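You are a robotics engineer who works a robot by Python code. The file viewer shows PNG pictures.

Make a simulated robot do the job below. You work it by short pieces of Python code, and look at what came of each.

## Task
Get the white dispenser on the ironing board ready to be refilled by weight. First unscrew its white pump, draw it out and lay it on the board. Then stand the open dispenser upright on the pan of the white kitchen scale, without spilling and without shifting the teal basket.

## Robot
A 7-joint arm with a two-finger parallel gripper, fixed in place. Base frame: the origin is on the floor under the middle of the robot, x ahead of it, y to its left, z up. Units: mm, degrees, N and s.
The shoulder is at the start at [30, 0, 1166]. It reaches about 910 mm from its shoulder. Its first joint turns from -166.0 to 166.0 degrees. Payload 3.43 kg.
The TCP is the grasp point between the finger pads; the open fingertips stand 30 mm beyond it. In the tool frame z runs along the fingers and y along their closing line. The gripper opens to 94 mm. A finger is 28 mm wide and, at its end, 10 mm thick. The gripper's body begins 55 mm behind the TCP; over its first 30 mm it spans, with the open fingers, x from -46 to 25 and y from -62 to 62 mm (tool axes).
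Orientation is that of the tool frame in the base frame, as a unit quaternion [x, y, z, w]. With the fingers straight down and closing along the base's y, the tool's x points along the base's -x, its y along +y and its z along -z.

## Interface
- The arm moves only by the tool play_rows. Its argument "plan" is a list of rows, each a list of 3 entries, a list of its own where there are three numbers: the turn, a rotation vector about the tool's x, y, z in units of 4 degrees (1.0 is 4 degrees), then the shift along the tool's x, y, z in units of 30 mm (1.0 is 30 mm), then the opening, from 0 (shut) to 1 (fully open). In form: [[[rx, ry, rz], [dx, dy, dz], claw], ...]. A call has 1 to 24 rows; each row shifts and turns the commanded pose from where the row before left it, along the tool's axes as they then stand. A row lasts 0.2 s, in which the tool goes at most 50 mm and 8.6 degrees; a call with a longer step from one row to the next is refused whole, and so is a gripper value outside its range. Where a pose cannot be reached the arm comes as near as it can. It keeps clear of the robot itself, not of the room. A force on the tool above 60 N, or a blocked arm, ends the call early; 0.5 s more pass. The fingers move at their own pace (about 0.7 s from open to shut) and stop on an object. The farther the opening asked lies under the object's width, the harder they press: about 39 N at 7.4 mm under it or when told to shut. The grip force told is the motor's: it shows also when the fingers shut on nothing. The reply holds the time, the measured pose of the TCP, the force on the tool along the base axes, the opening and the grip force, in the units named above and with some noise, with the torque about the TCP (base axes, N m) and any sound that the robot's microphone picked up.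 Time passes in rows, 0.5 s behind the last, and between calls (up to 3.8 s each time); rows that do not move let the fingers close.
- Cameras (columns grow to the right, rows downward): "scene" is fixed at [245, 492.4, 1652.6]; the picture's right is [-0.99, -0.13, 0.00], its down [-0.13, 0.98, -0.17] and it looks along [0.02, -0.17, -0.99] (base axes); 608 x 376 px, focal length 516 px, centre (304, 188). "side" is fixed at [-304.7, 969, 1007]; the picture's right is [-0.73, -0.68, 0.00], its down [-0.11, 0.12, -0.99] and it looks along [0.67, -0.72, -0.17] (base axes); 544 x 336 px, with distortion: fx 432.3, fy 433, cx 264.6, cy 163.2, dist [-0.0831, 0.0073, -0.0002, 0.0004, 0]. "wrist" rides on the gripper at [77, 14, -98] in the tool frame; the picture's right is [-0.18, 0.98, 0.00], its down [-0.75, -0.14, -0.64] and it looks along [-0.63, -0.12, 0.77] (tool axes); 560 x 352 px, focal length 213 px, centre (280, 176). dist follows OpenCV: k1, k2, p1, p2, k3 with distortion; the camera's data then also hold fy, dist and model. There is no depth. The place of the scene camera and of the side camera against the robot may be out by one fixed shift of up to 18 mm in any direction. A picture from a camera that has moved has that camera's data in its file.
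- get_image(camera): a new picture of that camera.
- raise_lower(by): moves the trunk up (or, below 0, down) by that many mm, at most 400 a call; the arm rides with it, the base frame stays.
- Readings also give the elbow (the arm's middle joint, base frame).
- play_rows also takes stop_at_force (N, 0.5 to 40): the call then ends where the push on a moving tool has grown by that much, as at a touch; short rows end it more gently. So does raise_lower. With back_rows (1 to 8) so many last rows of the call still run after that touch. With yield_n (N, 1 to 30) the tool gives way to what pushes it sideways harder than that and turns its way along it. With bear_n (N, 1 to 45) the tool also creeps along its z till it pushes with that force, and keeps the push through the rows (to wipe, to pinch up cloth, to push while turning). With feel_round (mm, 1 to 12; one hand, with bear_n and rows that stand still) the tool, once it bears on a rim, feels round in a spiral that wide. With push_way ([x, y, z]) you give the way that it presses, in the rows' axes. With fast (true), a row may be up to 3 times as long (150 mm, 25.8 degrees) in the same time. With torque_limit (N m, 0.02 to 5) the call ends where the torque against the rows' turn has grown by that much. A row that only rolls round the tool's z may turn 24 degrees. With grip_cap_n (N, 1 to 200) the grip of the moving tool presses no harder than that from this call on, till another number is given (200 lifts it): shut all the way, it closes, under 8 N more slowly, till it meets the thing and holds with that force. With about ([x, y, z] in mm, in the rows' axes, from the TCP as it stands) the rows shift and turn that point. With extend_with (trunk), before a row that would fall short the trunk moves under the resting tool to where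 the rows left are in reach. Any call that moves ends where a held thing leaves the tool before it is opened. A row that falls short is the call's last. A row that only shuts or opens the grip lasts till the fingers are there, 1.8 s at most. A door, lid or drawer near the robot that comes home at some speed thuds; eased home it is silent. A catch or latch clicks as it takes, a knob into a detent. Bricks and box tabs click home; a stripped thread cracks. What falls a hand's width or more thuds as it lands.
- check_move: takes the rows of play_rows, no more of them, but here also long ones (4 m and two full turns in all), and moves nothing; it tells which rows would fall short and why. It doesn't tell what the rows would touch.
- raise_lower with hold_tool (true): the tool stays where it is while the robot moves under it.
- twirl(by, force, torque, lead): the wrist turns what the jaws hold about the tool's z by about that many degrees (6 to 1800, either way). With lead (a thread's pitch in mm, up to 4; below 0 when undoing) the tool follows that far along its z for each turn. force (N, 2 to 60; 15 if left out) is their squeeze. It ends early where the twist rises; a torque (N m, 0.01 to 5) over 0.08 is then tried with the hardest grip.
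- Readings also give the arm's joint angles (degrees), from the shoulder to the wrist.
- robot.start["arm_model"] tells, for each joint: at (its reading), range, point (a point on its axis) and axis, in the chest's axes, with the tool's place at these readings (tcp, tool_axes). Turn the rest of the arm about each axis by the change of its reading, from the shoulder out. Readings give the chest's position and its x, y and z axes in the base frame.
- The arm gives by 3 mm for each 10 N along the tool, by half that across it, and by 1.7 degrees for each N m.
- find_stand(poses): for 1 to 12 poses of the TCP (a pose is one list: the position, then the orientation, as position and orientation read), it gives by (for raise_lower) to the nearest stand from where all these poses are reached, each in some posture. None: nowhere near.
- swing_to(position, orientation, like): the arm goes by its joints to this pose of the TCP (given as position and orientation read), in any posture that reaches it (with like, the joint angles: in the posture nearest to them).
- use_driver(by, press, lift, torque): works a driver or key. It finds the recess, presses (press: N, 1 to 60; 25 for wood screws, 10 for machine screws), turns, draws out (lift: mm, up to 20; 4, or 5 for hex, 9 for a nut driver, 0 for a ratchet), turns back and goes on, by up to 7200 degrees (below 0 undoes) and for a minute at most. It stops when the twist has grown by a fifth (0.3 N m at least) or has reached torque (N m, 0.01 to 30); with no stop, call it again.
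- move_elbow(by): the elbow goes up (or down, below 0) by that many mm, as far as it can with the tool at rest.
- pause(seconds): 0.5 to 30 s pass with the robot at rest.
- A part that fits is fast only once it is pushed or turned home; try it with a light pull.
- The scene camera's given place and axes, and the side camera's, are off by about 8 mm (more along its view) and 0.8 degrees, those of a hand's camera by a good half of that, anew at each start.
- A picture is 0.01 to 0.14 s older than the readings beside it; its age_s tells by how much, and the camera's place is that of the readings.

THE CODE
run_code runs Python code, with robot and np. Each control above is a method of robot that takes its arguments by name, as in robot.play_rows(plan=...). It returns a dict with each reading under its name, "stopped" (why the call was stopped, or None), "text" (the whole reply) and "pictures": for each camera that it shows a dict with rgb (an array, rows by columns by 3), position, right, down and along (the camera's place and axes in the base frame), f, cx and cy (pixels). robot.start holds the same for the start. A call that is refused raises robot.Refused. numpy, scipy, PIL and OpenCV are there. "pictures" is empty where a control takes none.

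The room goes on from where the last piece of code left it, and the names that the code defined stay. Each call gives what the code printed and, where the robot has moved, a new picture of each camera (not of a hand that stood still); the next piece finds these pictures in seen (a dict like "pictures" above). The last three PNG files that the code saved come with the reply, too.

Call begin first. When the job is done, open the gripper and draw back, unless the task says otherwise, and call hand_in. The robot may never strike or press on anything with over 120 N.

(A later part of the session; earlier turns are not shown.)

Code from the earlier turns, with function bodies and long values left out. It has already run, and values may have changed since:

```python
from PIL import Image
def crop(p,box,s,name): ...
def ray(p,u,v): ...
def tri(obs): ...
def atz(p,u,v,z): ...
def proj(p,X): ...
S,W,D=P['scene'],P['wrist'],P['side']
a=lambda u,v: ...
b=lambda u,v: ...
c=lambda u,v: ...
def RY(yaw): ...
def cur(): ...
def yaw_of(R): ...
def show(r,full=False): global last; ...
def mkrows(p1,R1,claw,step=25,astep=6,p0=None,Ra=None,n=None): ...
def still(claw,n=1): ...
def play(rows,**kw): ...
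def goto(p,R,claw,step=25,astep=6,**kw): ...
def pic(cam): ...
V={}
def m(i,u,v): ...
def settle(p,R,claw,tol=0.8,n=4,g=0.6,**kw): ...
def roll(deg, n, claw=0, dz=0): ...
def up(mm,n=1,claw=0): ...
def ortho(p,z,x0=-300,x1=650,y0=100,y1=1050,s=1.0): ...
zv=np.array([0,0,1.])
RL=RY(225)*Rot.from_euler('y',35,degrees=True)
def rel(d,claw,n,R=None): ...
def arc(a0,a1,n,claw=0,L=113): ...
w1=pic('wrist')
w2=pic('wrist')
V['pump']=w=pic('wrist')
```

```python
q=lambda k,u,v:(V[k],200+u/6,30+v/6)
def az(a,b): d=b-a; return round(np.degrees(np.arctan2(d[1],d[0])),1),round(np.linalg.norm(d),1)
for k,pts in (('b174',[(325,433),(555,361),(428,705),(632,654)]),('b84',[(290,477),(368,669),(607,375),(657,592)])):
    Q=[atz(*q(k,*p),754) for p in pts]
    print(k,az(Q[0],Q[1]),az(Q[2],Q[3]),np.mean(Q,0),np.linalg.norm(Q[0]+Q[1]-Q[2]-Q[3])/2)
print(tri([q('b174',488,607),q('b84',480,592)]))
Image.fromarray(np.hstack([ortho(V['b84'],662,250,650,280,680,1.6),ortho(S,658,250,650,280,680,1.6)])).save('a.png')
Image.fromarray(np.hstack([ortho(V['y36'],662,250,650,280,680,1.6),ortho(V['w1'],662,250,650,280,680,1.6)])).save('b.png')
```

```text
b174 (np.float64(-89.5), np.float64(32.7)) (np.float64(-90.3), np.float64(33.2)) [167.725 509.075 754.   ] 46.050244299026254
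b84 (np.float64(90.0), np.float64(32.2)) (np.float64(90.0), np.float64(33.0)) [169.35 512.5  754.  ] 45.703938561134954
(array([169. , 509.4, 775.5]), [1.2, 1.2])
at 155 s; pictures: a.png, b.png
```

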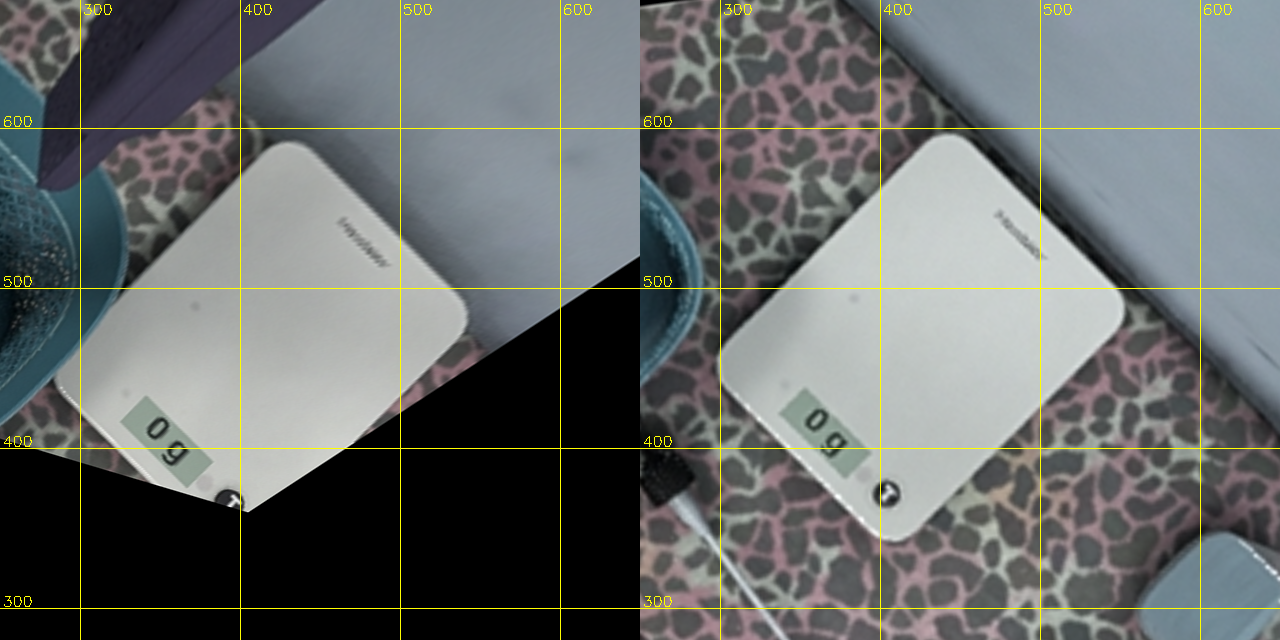

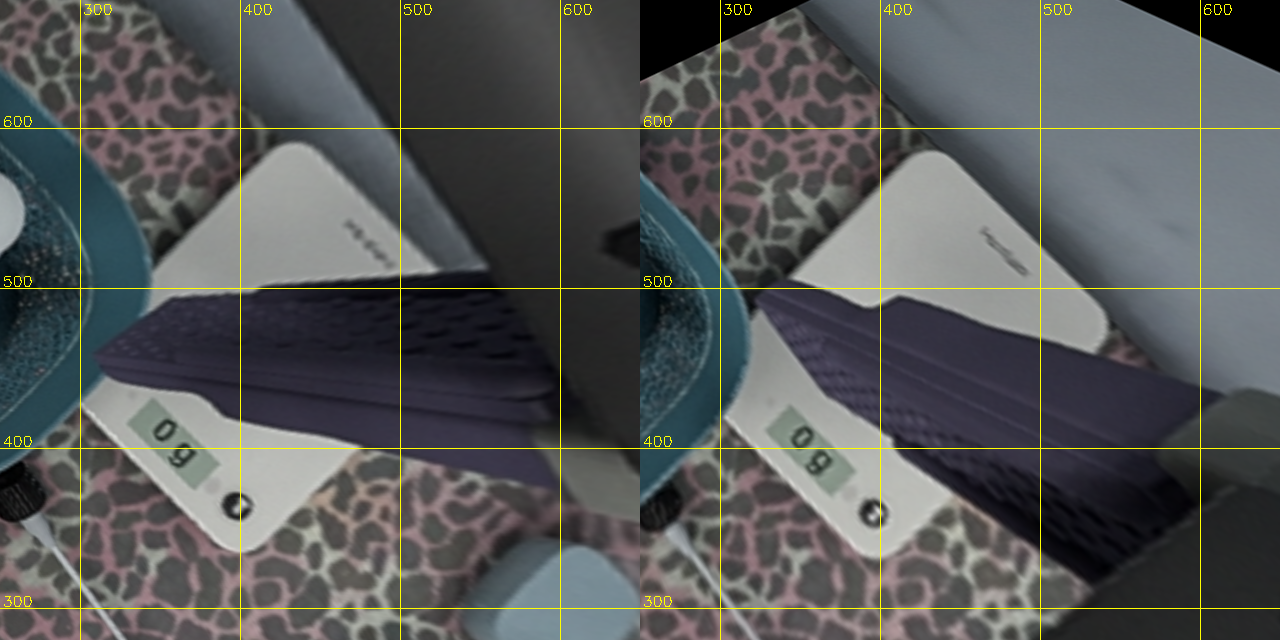

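```python
goto([169.3,510,800],RY(90),0.8,step=10,astep=3)
play(still(0.8,2))
r=play(rel([0,0,738-cur()[0][2]],0.8,14,RY(90)),stop_at_force=3)
play(still(0.8,2))
w=pic('wrist');s=pic('side')
crop(w,(140,20,420,260),4,'a.png');crop(s,(170,150,310,336),6,'b.png')
```

```text
t 156.6 pos [168.9, 510.9, 797.1] yaw 89.7 z [ 0.001 -0.001 -1.   ] F [-0.2, -0.5, 1.0] T [0.0, 0.01, 0.02] grip 74.7 0.1 j [-68.1, 65.1, 9.3, 88.8, -18.5, 27.6, -1.1] stop None
   > joints allow a turn about the tool's z of: [230.0, -200.0]
t 157.1 pos [168.7, 510.9, 796.9] yaw 89.8 z [ 0.001 -0.001 -1.   ] F [-0.2, -0.1, -0.1] T [-0.01, 0.04, -0.03] grip 74.7 0.1 j [-68.2, 65.2, 9.3, 88.8, -18.5, 27.6, -1.2] stop None
   > mean force: [-0.11, 0.22, 0.27]
   > joints allow a turn about the tool's z of: [230.0, -200.0]
t 160.4 pos [170.7, 511.8, 739.0] yaw 89.8 z [ 0.001 -0.001 -1.   ] F [-0.6, 0.3, 0.9] T [0.01, -0.01, 0.03] grip 74.7 0.1 j [-69.0, 73.3, 8.2, 83.1, -19.1, 25.0, -1.0] stop None
   > joints allow a turn about the tool's z of: [230.0, -200.0]
t 161.1 pos [170.6, 511.6, 738.8] yaw 89.8 z [ 0.001 -0.001 -1.   ] F [-0.3, -0.1, 0.0] T [-0.01, 0.02, -0.01] grip 74.7 0.1 j [-69.0, 73.3, 8.2, 83.2, -19.1, 24.9, -1.0] stop None
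   > mean force: [-0.17, -0.14, 0.15]
   > joints allow a turn about the tool's z of: [230.0, -200.0]
at 161 s; pictures: scene, wrist, side, a.png, b.png
```

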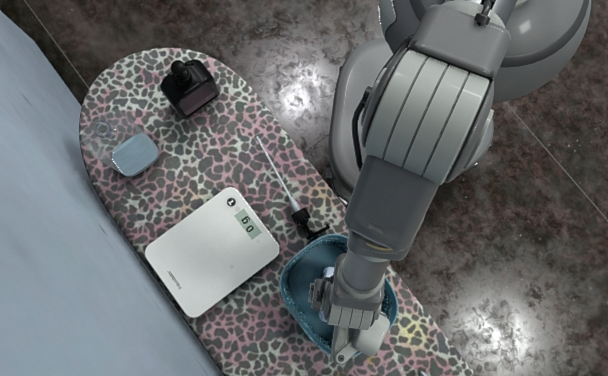

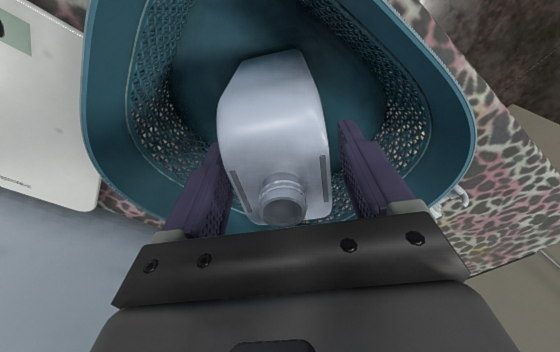

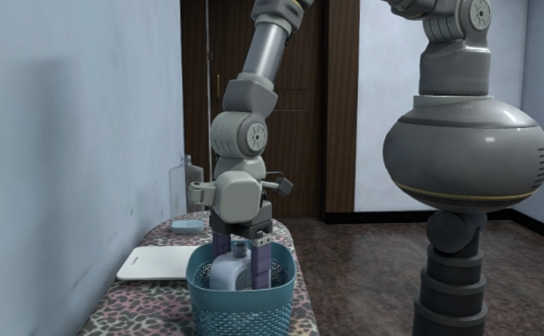

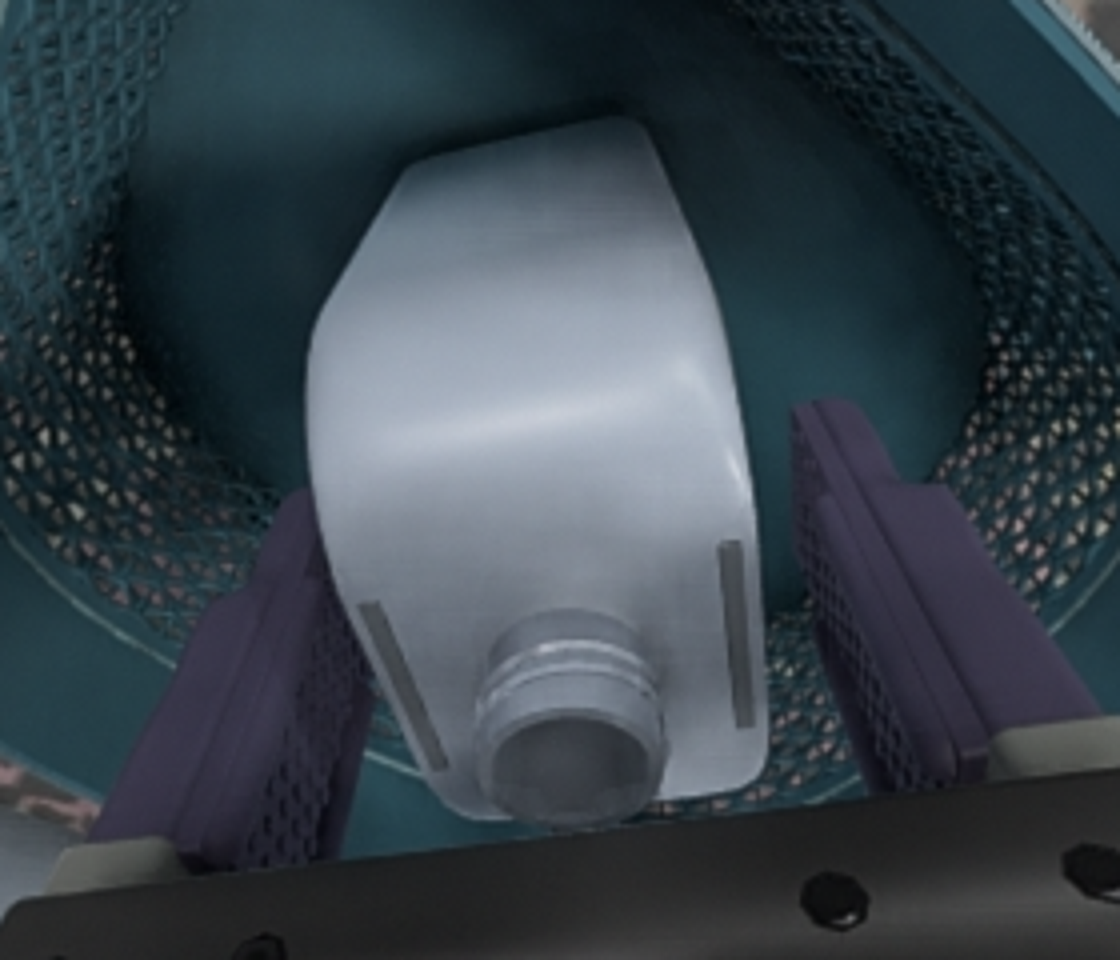

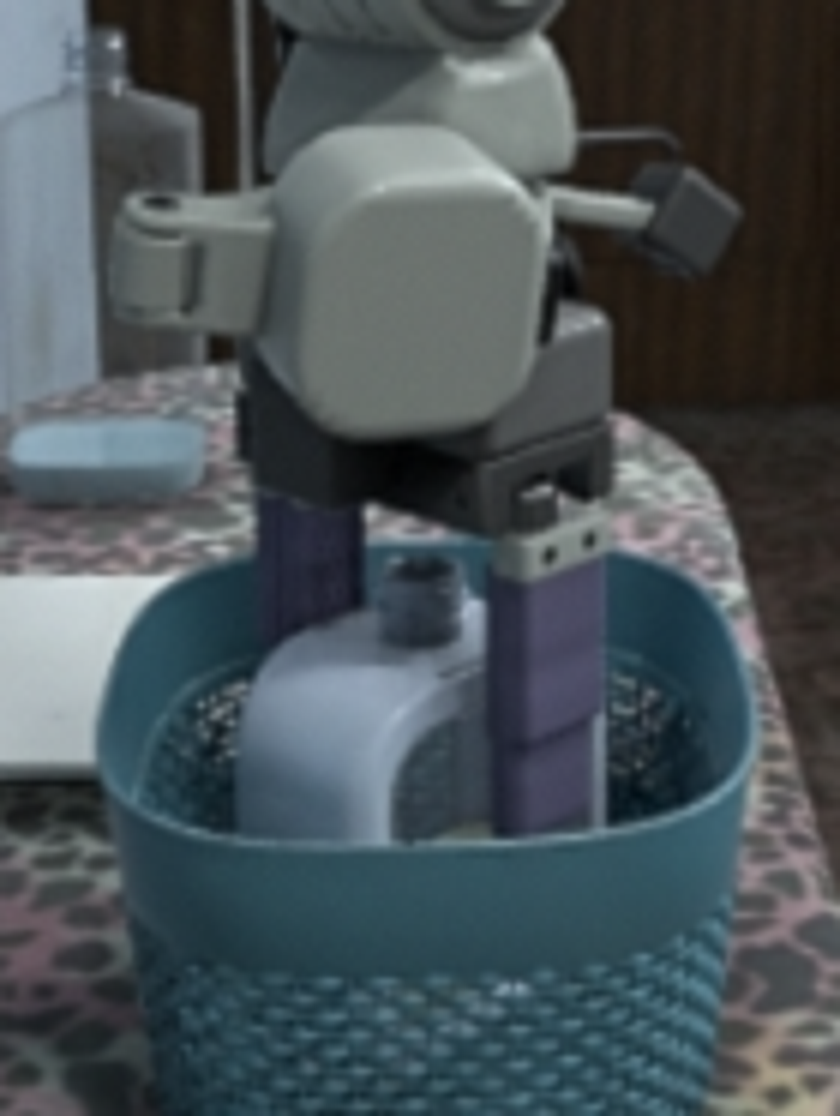

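```python
play(rel([-0.7,-1,0],0.65,2,RY(90))+still(0.65,1))
play(still(0,5),grip_cap_n=15)
zg=cur()[0][2]
play(up(15,6)+still(0,4))
s1=pic('side')
r=play(up(130,20)+still(0,3))
w=pic('wrist');s=pic('side')
crop(w,(140,20,420,260),4,'a.png');crop(s,(170,130,310,336),5,'b.png')
```

```text
t 162.7 pos [168.5, 510.4, 739.9] yaw 89.8 z [ 0.001 -0.001 -1.   ] F [0.5, -0.3, 0.5] T [0.02, -0.01, -0.01] grip 60.8 0.5 j [-69.1, 73.2, 8.2, 83.3, -19.1, 24.8, -0.9] stop None
   > joints allow a turn about the tool's z of: [230.0, -200.0]
t 164.3 pos [168.3, 510.0, 740.0] yaw 90.0 z [-0.001 -0.001 -1.   ] F [0.2, -1.3, 0.7] T [0.0, 0.05, -0.02] grip 58.0 16.3 j [-69.0, 73.2, 8.3, 83.4, -19.1, 24.9, -1.0] stop None
   > mean force: [0.26, -0.28, 0.44]
   > joints allow a turn about the tool's z of: [230.0, -200.0]
t 166.4 pos [169.2, 509.4, 755.2] yaw 90.0 z [-0.001 -0.001 -1.   ] F [0.0, 0.2, -1.6] T [0.02, -0.03, 0.02] grip 58.0 16.1 j [-68.9, 71.1, 8.4, 85.0, -19.0, 25.4, -0.9] stop None
   > mean force: [0.3, -0.22, -1.71]
   > joints allow a turn about the tool's z of: [230.0, -200.0]
t 171.1 pos [167.7, 508.0, 884.1] yaw 89.8 z [-0.001 -0.001 -1.   ] F [0.9, 0.1, -2.0] T [0.03, 0.01, -0.02] grip 58.0 16.7 j [-66.6, 54.0, 11.6, 94.0, -17.1, 33.8, -2.0] stop None
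   > mean force: [-0.17, -0.21, -1.97]
   > joints allow a turn about the tool's z of: [230.0, -200.0]
at 171 s; pictures: scene, wrist, side, a.png, b.png
```

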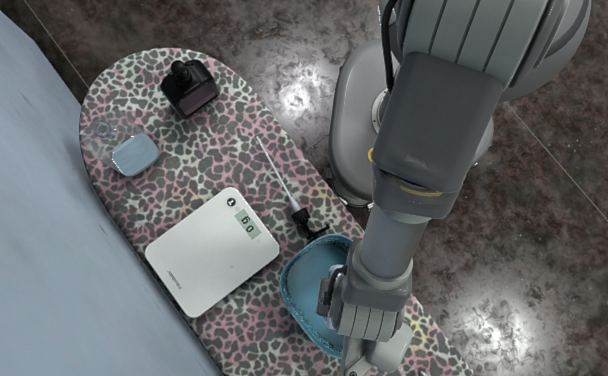

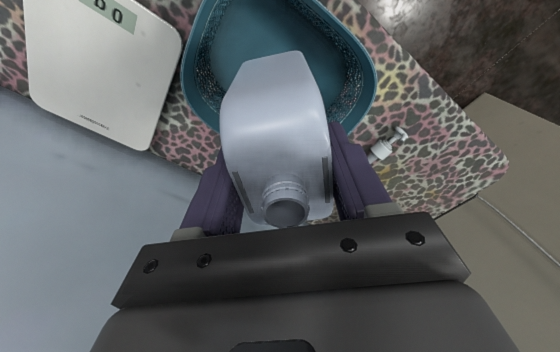

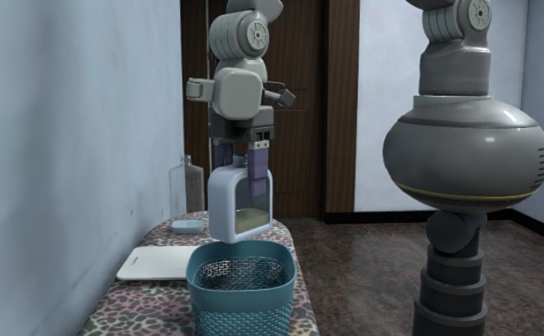

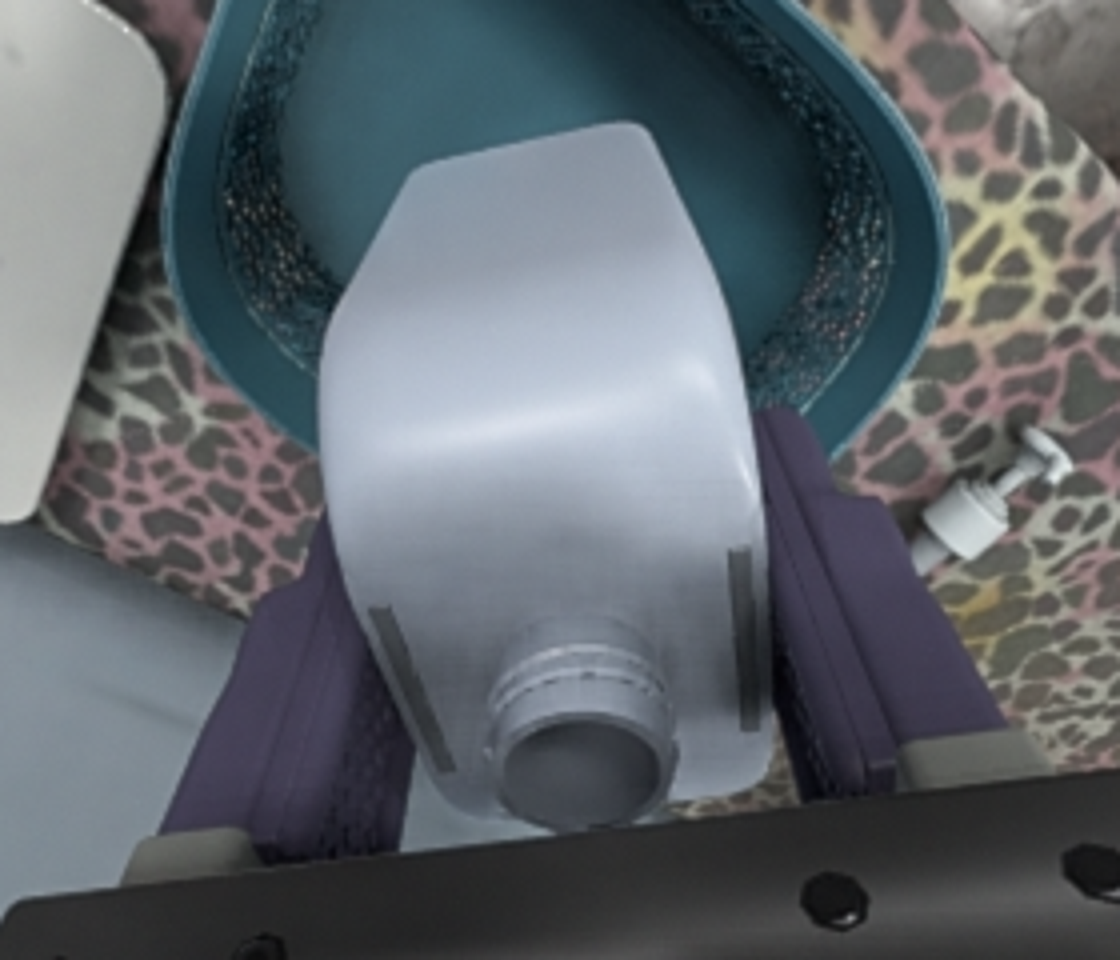

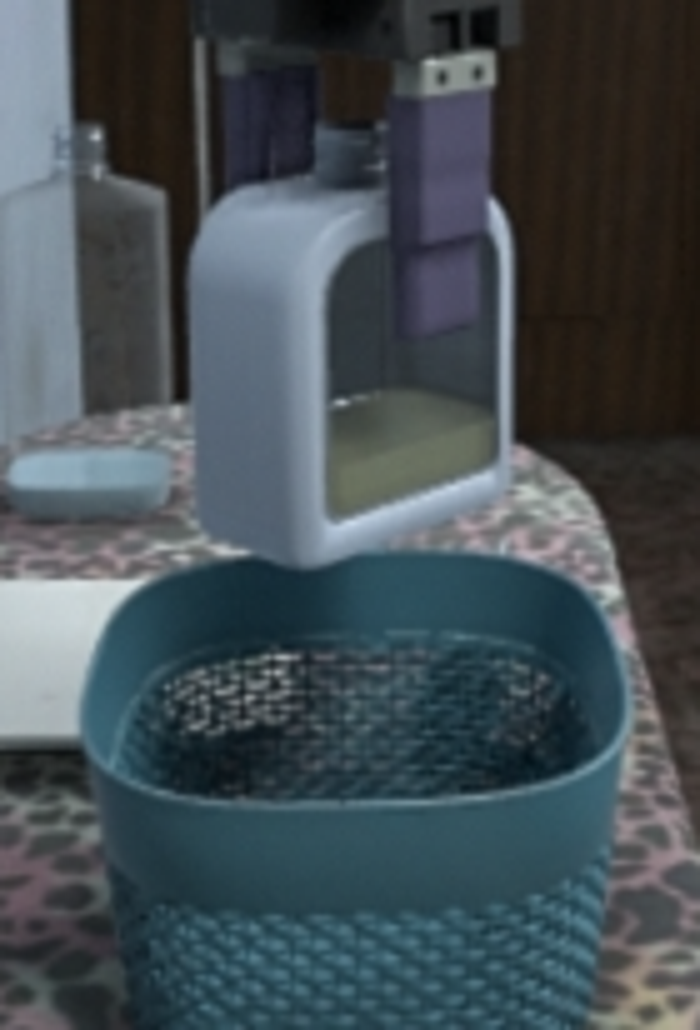

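```python
print(robot.check_move(plan=mkrows([290,490,885],RY(135),0,n=6)+mkrows([422,469,885],RY(135),0,p0=np.array([290,490,885.]),Ra=RY(135),n=4)+mkrows([422,469,745],RY(135),0,p0=np.array([422,469,885.]),Ra=RY(135),n=4))['text'])
goto([290,490,885],RY(135),0,step=8,astep=3)
goto([422,469,885],RY(135),0,step=6,astep=3,stop_at_force=6)
play(still(0,3))
w=pic('wrist');s=pic('side')
crop(w,(100,0,460,260),3,'a.png');crop(s,(80,40,280,300),4,'b.png')
```

```text
every row is in reach
t 174.8 pos [290.6, 490.5, 884.9] yaw -225.2 z [-0.003  0.003 -1.   ] F [0.3, 0.1, -2.1] T [-0.01, 0.03, 0.02] grip 58.0 16.3 j [-46.5, 59.0, 23.5, 86.7, -31.3, 40.8, -51.0] stop None
   > joints allow a turn about the tool's z of: [280.0, -140.0]
t 180.6 pos [422.0, 470.6, 885.9] yaw -224.8 z [ 0.001  0.002 -1.   ] F [-0.4, 1.3, -1.9] T [-0.01, 0.0, 0.01] grip 58.0 16.3 j [-36.4, 66.2, 25.3, 70.2, -30.8, 49.9, -67.1] stop None
   > joints allow a turn about the tool's z of: [280.0, -120.0]
t 181.3 pos [422.0, 470.6, 886.0] yaw -224.8 z [ 0.003  0.001 -1.   ] F [0.1, -0.4, -1.1] T [-0.01, 0.01, 0.01] grip 58.0 16.2 j [-36.4, 66.2, 25.3, 70.2, -30.8, 49.9, -67.1] stop None
   > mean force: [-0.2, 0.25, -1.67]
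   > joints allow a turn about the tool's z of: [280.0, -120.0]
at 181 s; pictures: scene, wrist, side, a.png, b.png
```

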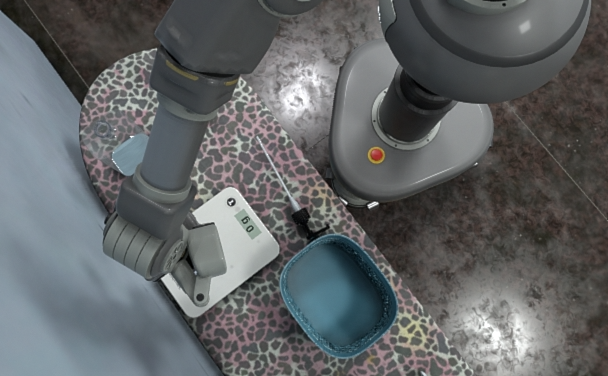

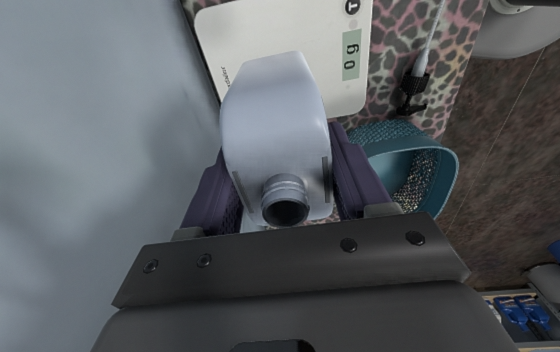

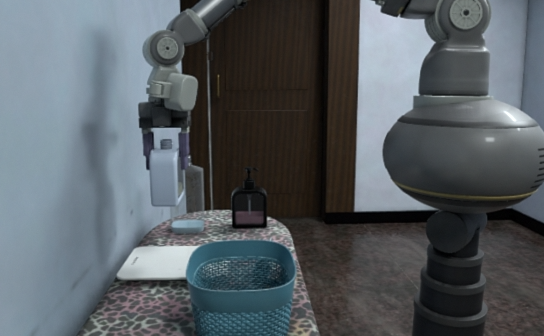

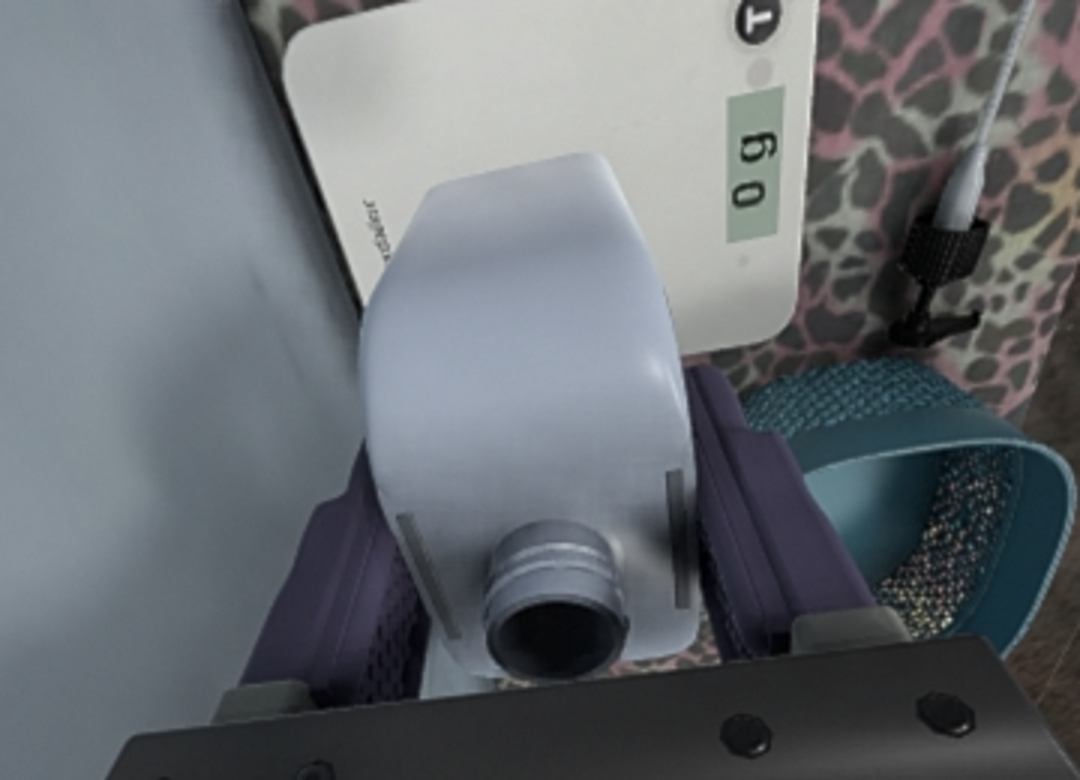

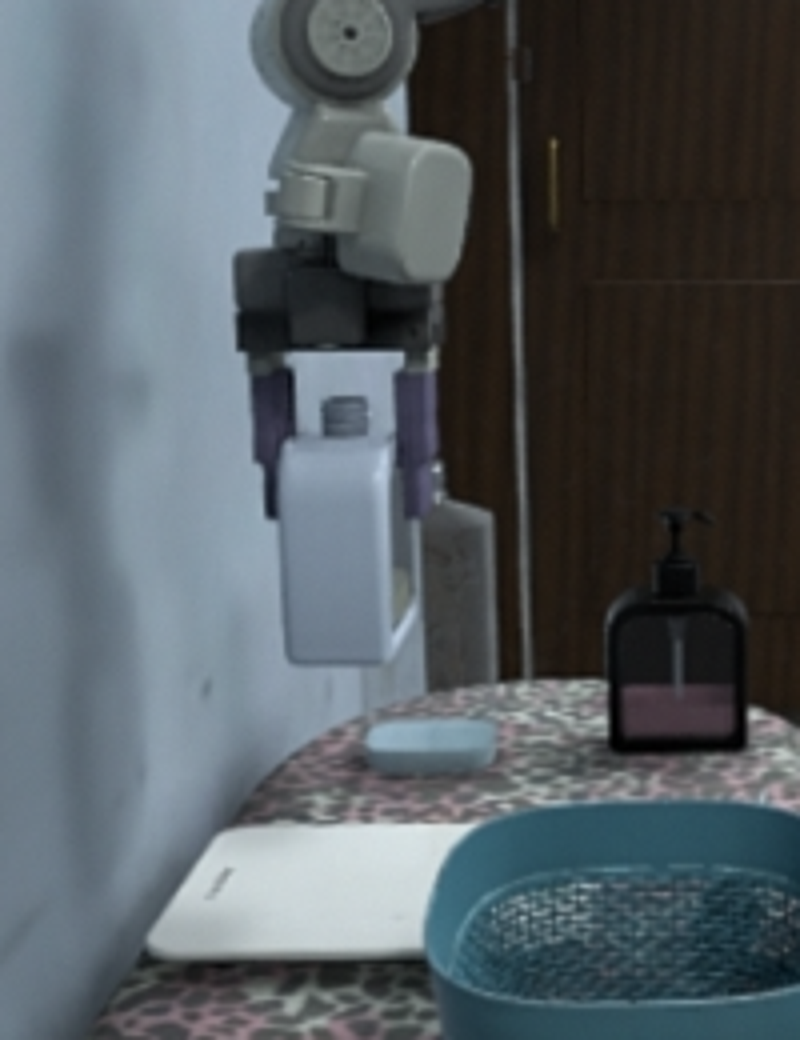

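```python
Image.fromarray(ortho(w,662,250,650,280,680,2)).save('b.png')
play(rel([0,0,-105],0,15,RY(135)),stop_at_force=5)
play(still(0,2))
r=play(rel([0,0,-36],0,24,RY(135)),stop_at_force=3)
play(still(0,4))
w=pic('wrist');s=pic('side');sc=pic('scene')
crop(w,(100,0,460,260),3,'a.png');crop(s,(80,140,280,300),5,'c.png')
```

```text
t 186.0 pos [423.5, 470.3, 779.9] yaw -224.8 z [ 0.002 -0.001 -1.   ] F [0.5, 0.4, -2.4] T [-0.01, -0.03, -0.03] grip 58.0 16.1 j [-38.5, 78.8, 22.7, 62.0, -32.7, 44.8, -67.6] stop None
   > joints allow a turn about the tool's z of: [280.0, -120.0]
t 186.5 pos [423.6, 470.3, 779.9] yaw -224.8 z [ 0.003  0.001 -1.   ] F [-0.2, 0.4, -1.8] T [-0.02, 0.0, 0.06] grip 58.0 16.2 j [-38.5, 78.8, 22.7, 62.0, -32.7, 44.7, -67.6] stop None
   > mean force: [-0.08, 0.13, -2.29]
   > joints allow a turn about the tool's z of: [280.0, -120.0]
t 191.1 pos [424.5, 469.5, 753.7] yaw -224.8 z [ 0.002 -0.001 -1.   ] F [0.0, 0.0, -1.3] T [-0.02, 0.01, 0.0] grip 58.0 16.2 j [-39.1, 82.3, 22.3, 59.1, -32.9, 44.0, -68.0] stop stopped in row 20: the force on the tool changed by as much as was asked; the commanded pose now lies on the row's line, as far along as the tool got
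   > joints allow a turn about the tool's z of: [280.0, -110.0]
   > stopped in row 20: the force on the tool changed by as much as was asked; the commanded pose now lies on the row's line, as far along as the tool got
t 191.9 pos [424.6, 469.6, 753.7] yaw -224.8 z [ 0.002 -0.001 -1.   ] F [-0.6, -0.9, -1.5] T [0.01, 0.03, -0.01] grip 58.0 16.4 j [-39.1, 82.3, 22.3, 59.1, -32.9, 44.0, -68.0] stop None
   > mean force: [-0.16, -0.12, -1.34]
   > joints allow a turn about the tool's z of: [280.0, -110.0]
at 192 s; pictures: scene, wrist, side, b.png, a.png, c.png
```

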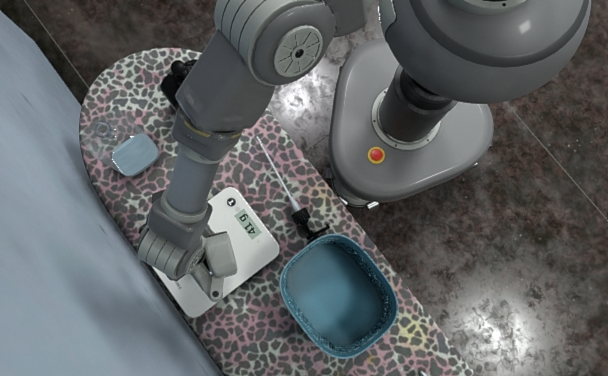

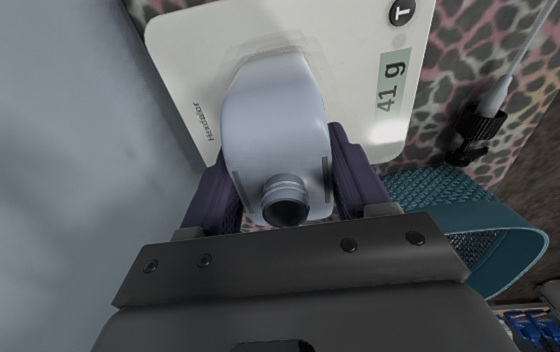

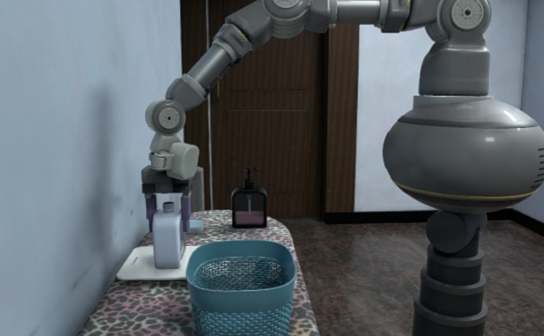

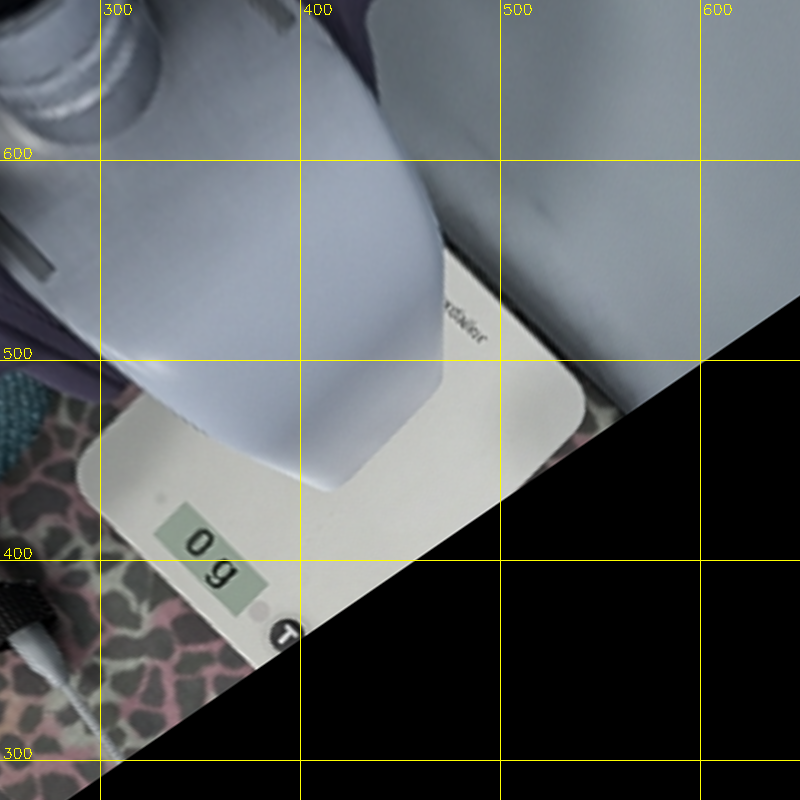

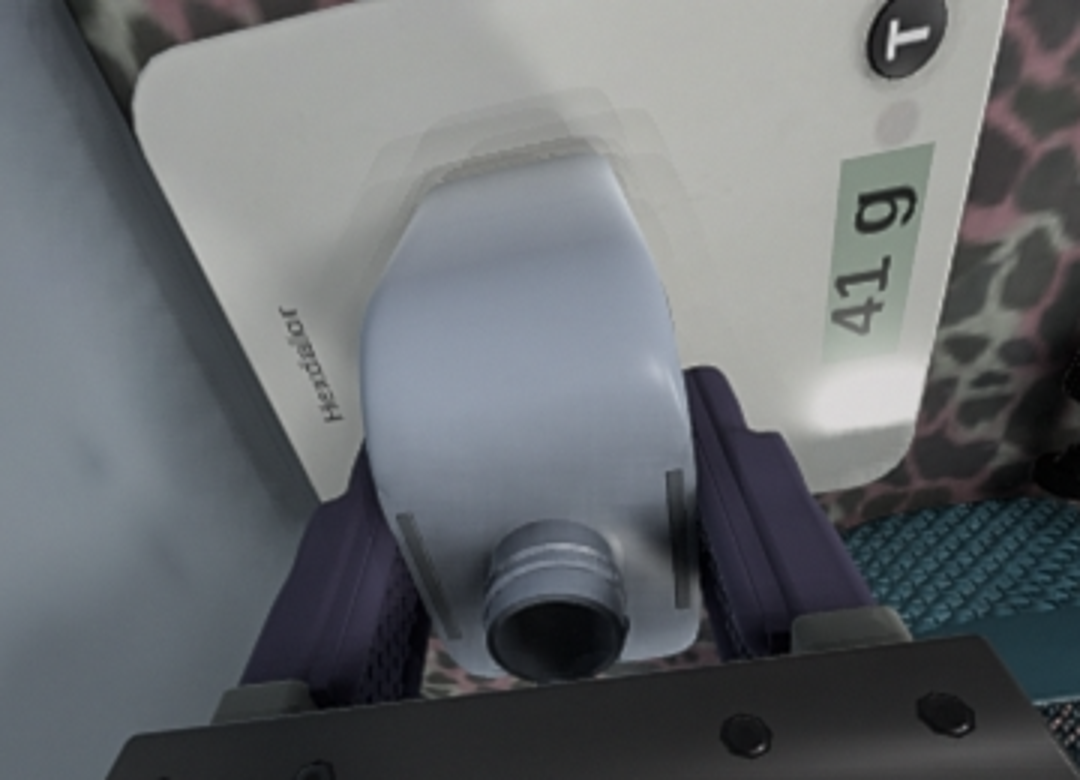

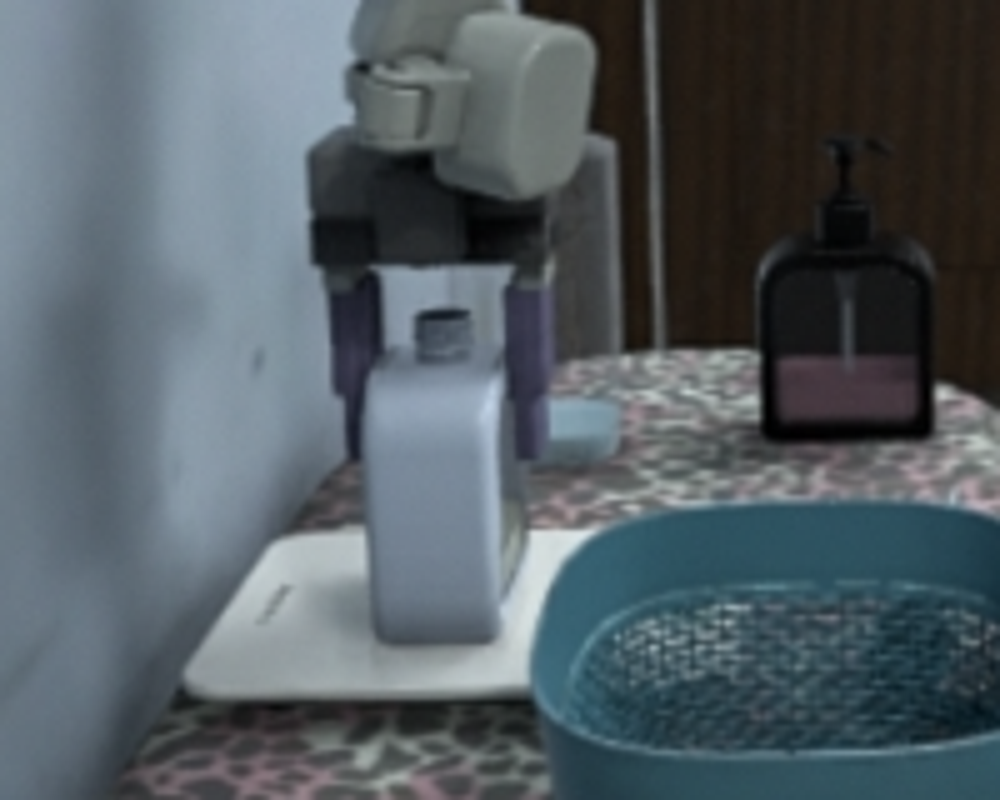

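```python
play(up(-0.6,1)+still(0,3))
play(still(0.68,2)+still(0.8,3))
r=play(up(50,10,0.8),stop_at_force=4)
play(up(90,8,0.8)+still(0.8,2))
w=pic('wrist');s=pic('side')
crop(w,(100,0,460,260),3,'a.png');crop(s,(80,140,280,300),5,'c.png')
```

```text
t 192.8 pos [424.2, 471.3, 753.7] yaw -224.8 z [ 0.002 -0.001 -1.   ] F [0.0, -0.1, 1.3] T [-0.1, 0.05, 0.03] grip 58.0 16.5 j [-39.2, 82.6, 22.4, 58.6, -32.9, 44.4, -68.2] stop None
   > mean force: [0.0, -0.38, 0.63]
   > joints allow a turn about the tool's z of: [280.0, -110.0]
t 195.2 pos [423.9, 471.3, 753.4] yaw -224.8 z [ 0.006 -0.    -1.   ] F [-0.7, 0.8, 0.5] T [-0.01, 0.0, 0.01] grip 75.5 0.0 j [-39.4, 82.5, 22.1, 59.0, -33.0, 44.0, -67.8] stop None
   > mean force: [0.01, 0.13, 0.62]
   > joints allow a turn about the tool's z of: [280.0, -110.0]
t 198.1 pos [423.1, 469.8, 803.7] yaw -224.8 z [ 0.006 -0.    -1.   ] F [0.1, 0.3, -0.6] T [-0.02, -0.01, -0.04] grip 75.5 0.2 j [-38.3, 75.7, 22.8, 64.7, -32.3, 45.4, -67.1] stop None
   > joints allow a turn about the tool's z of: [280.0, -120.0]
t 200.3 pos [421.3, 469.1, 893.9] yaw -224.8 z [ 0.006 -0.    -1.   ] F [0.1, -0.2, 0.8] T [-0.01, 0.01, 0.02] grip 75.5 0.1 j [-36.6, 65.1, 25.0, 70.7, -30.3, 50.4, -67.2] stop None
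   > mean force: [-0.3, -0.22, 0.56]
   > joints allow a turn about the tool's z of: [280.0, -120.0]
at 200 s; pictures: scene, wrist, side, a.png, c.png
```

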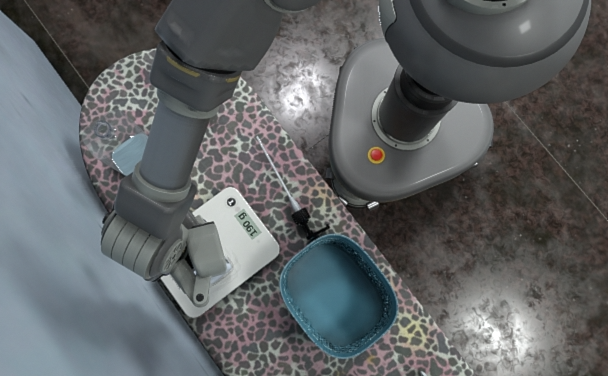

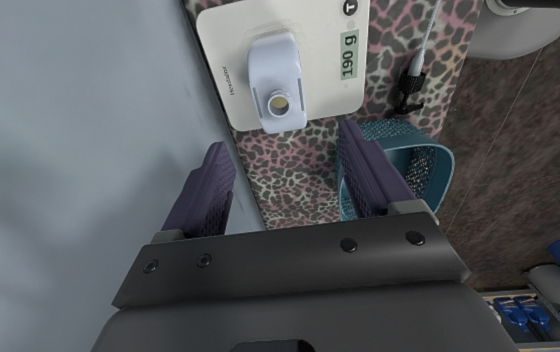

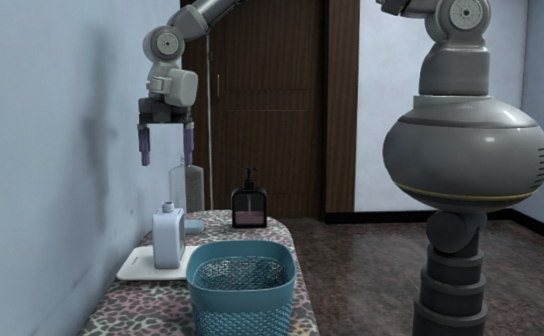

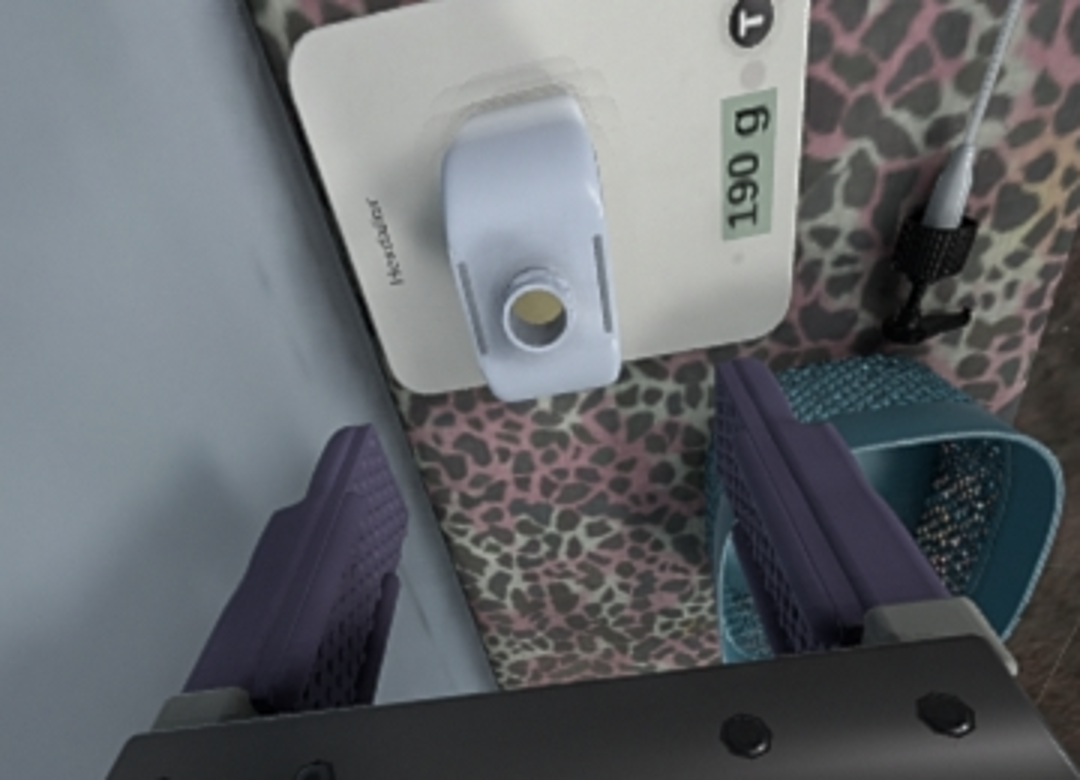

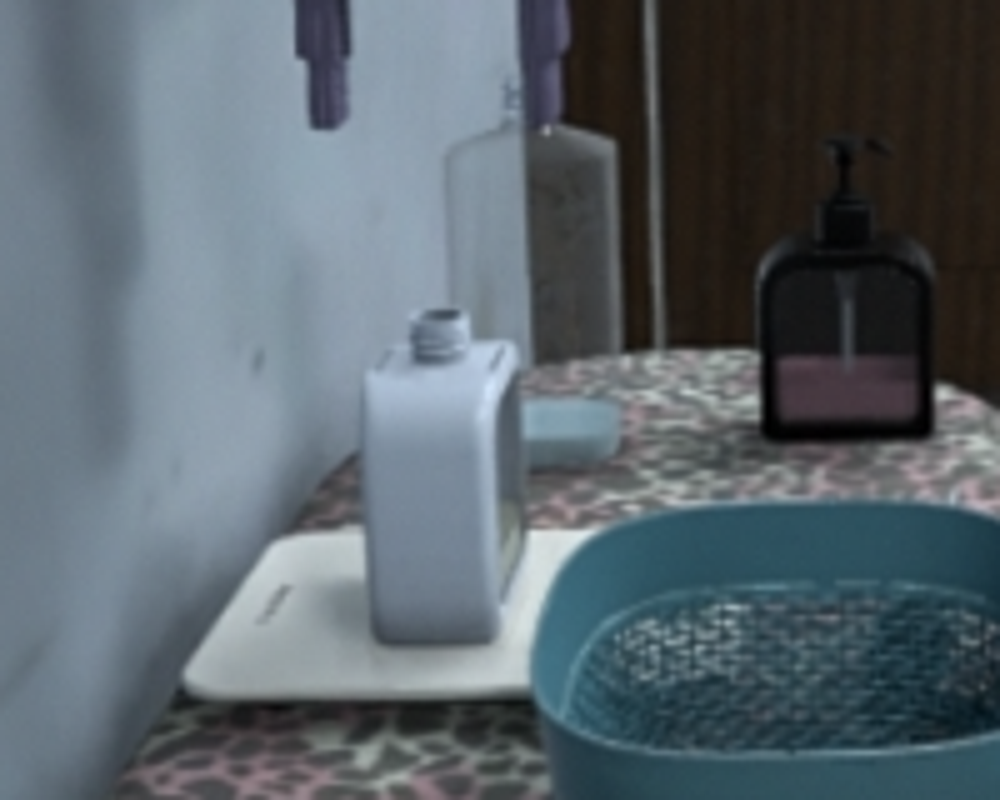

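```python
goto([250,440,1000],RY(110),1,step=20,astep=5)
goto([20,470,1000],RY(45),1,step=20,astep=6)
play(still(1,3))
w=pic('wrist');s=pic('side');sc=pic('scene')
A=Image.fromarray(S['rgb']).crop((70,40,420,376)).resize((700,672),Image.BICUBIC);B=Image.fromarray(sc['rgb']).crop((70,40,420,376)).resize((700,672),Image.BICUBIC)
M=Image.new('RGB',(1400,672));M.paste(A,(0,0));M.paste(B,(700,0));M.save('a.png')
d=np.abs(S['rgb'].astype(int)-sc['rgb'].astype(int)).sum(2).clip(0,255).astype(np.uint8)
Image.fromarray(d).resize((1216,752)).save('b.png')
crop(w,(140,0,560,240),3,'c.png')
```

```text
t 203.2 pos [252.2, 441.7, 1000.2] yaw -250.0 z [-0.002  0.001 -1.   ] F [0.2, 0.1, 0.7] T [-0.03, -0.04, -0.01] grip 93.1 0.2 j [-46.5, 38.7, 22.6, 102.7, -20.6, 42.7, -30.0] stop None
   > joints allow a turn about the tool's z of: [270.0, -170.0]
t 206.2 pos [19.9, 470.4, 1001.0] yaw 44.8 z [-0.001 -0.003 -1.   ] F [0.9, 1.4, 0.6] T [-0.01, 0.03, -0.01] grip 93.1 0.1 j [-85.6, 34.0, 7.1, 108.1, -6.1, 38.4, 51.5] stop None
   > joints allow a turn about the tool's z of: [180.0, -270.0]
t 206.9 pos [19.3, 469.8, 1001.1] yaw 44.8 z [-0.001 -0.003 -1.   ] F [-0.2, 0.4, -0.4] T [0.0, 0.0, -0.01] grip 93.1 0.1 j [-85.5, 33.9, 7.1, 108.0, -6.1, 38.5, 51.4] stop None
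   > mean force: [0.0, -0.01, -0.16]
   > joints allow a turn about the tool's z of: [180.0, -270.0]
at 207 s; pictures: scene, wrist, side, a.png, b.png, c.png
```

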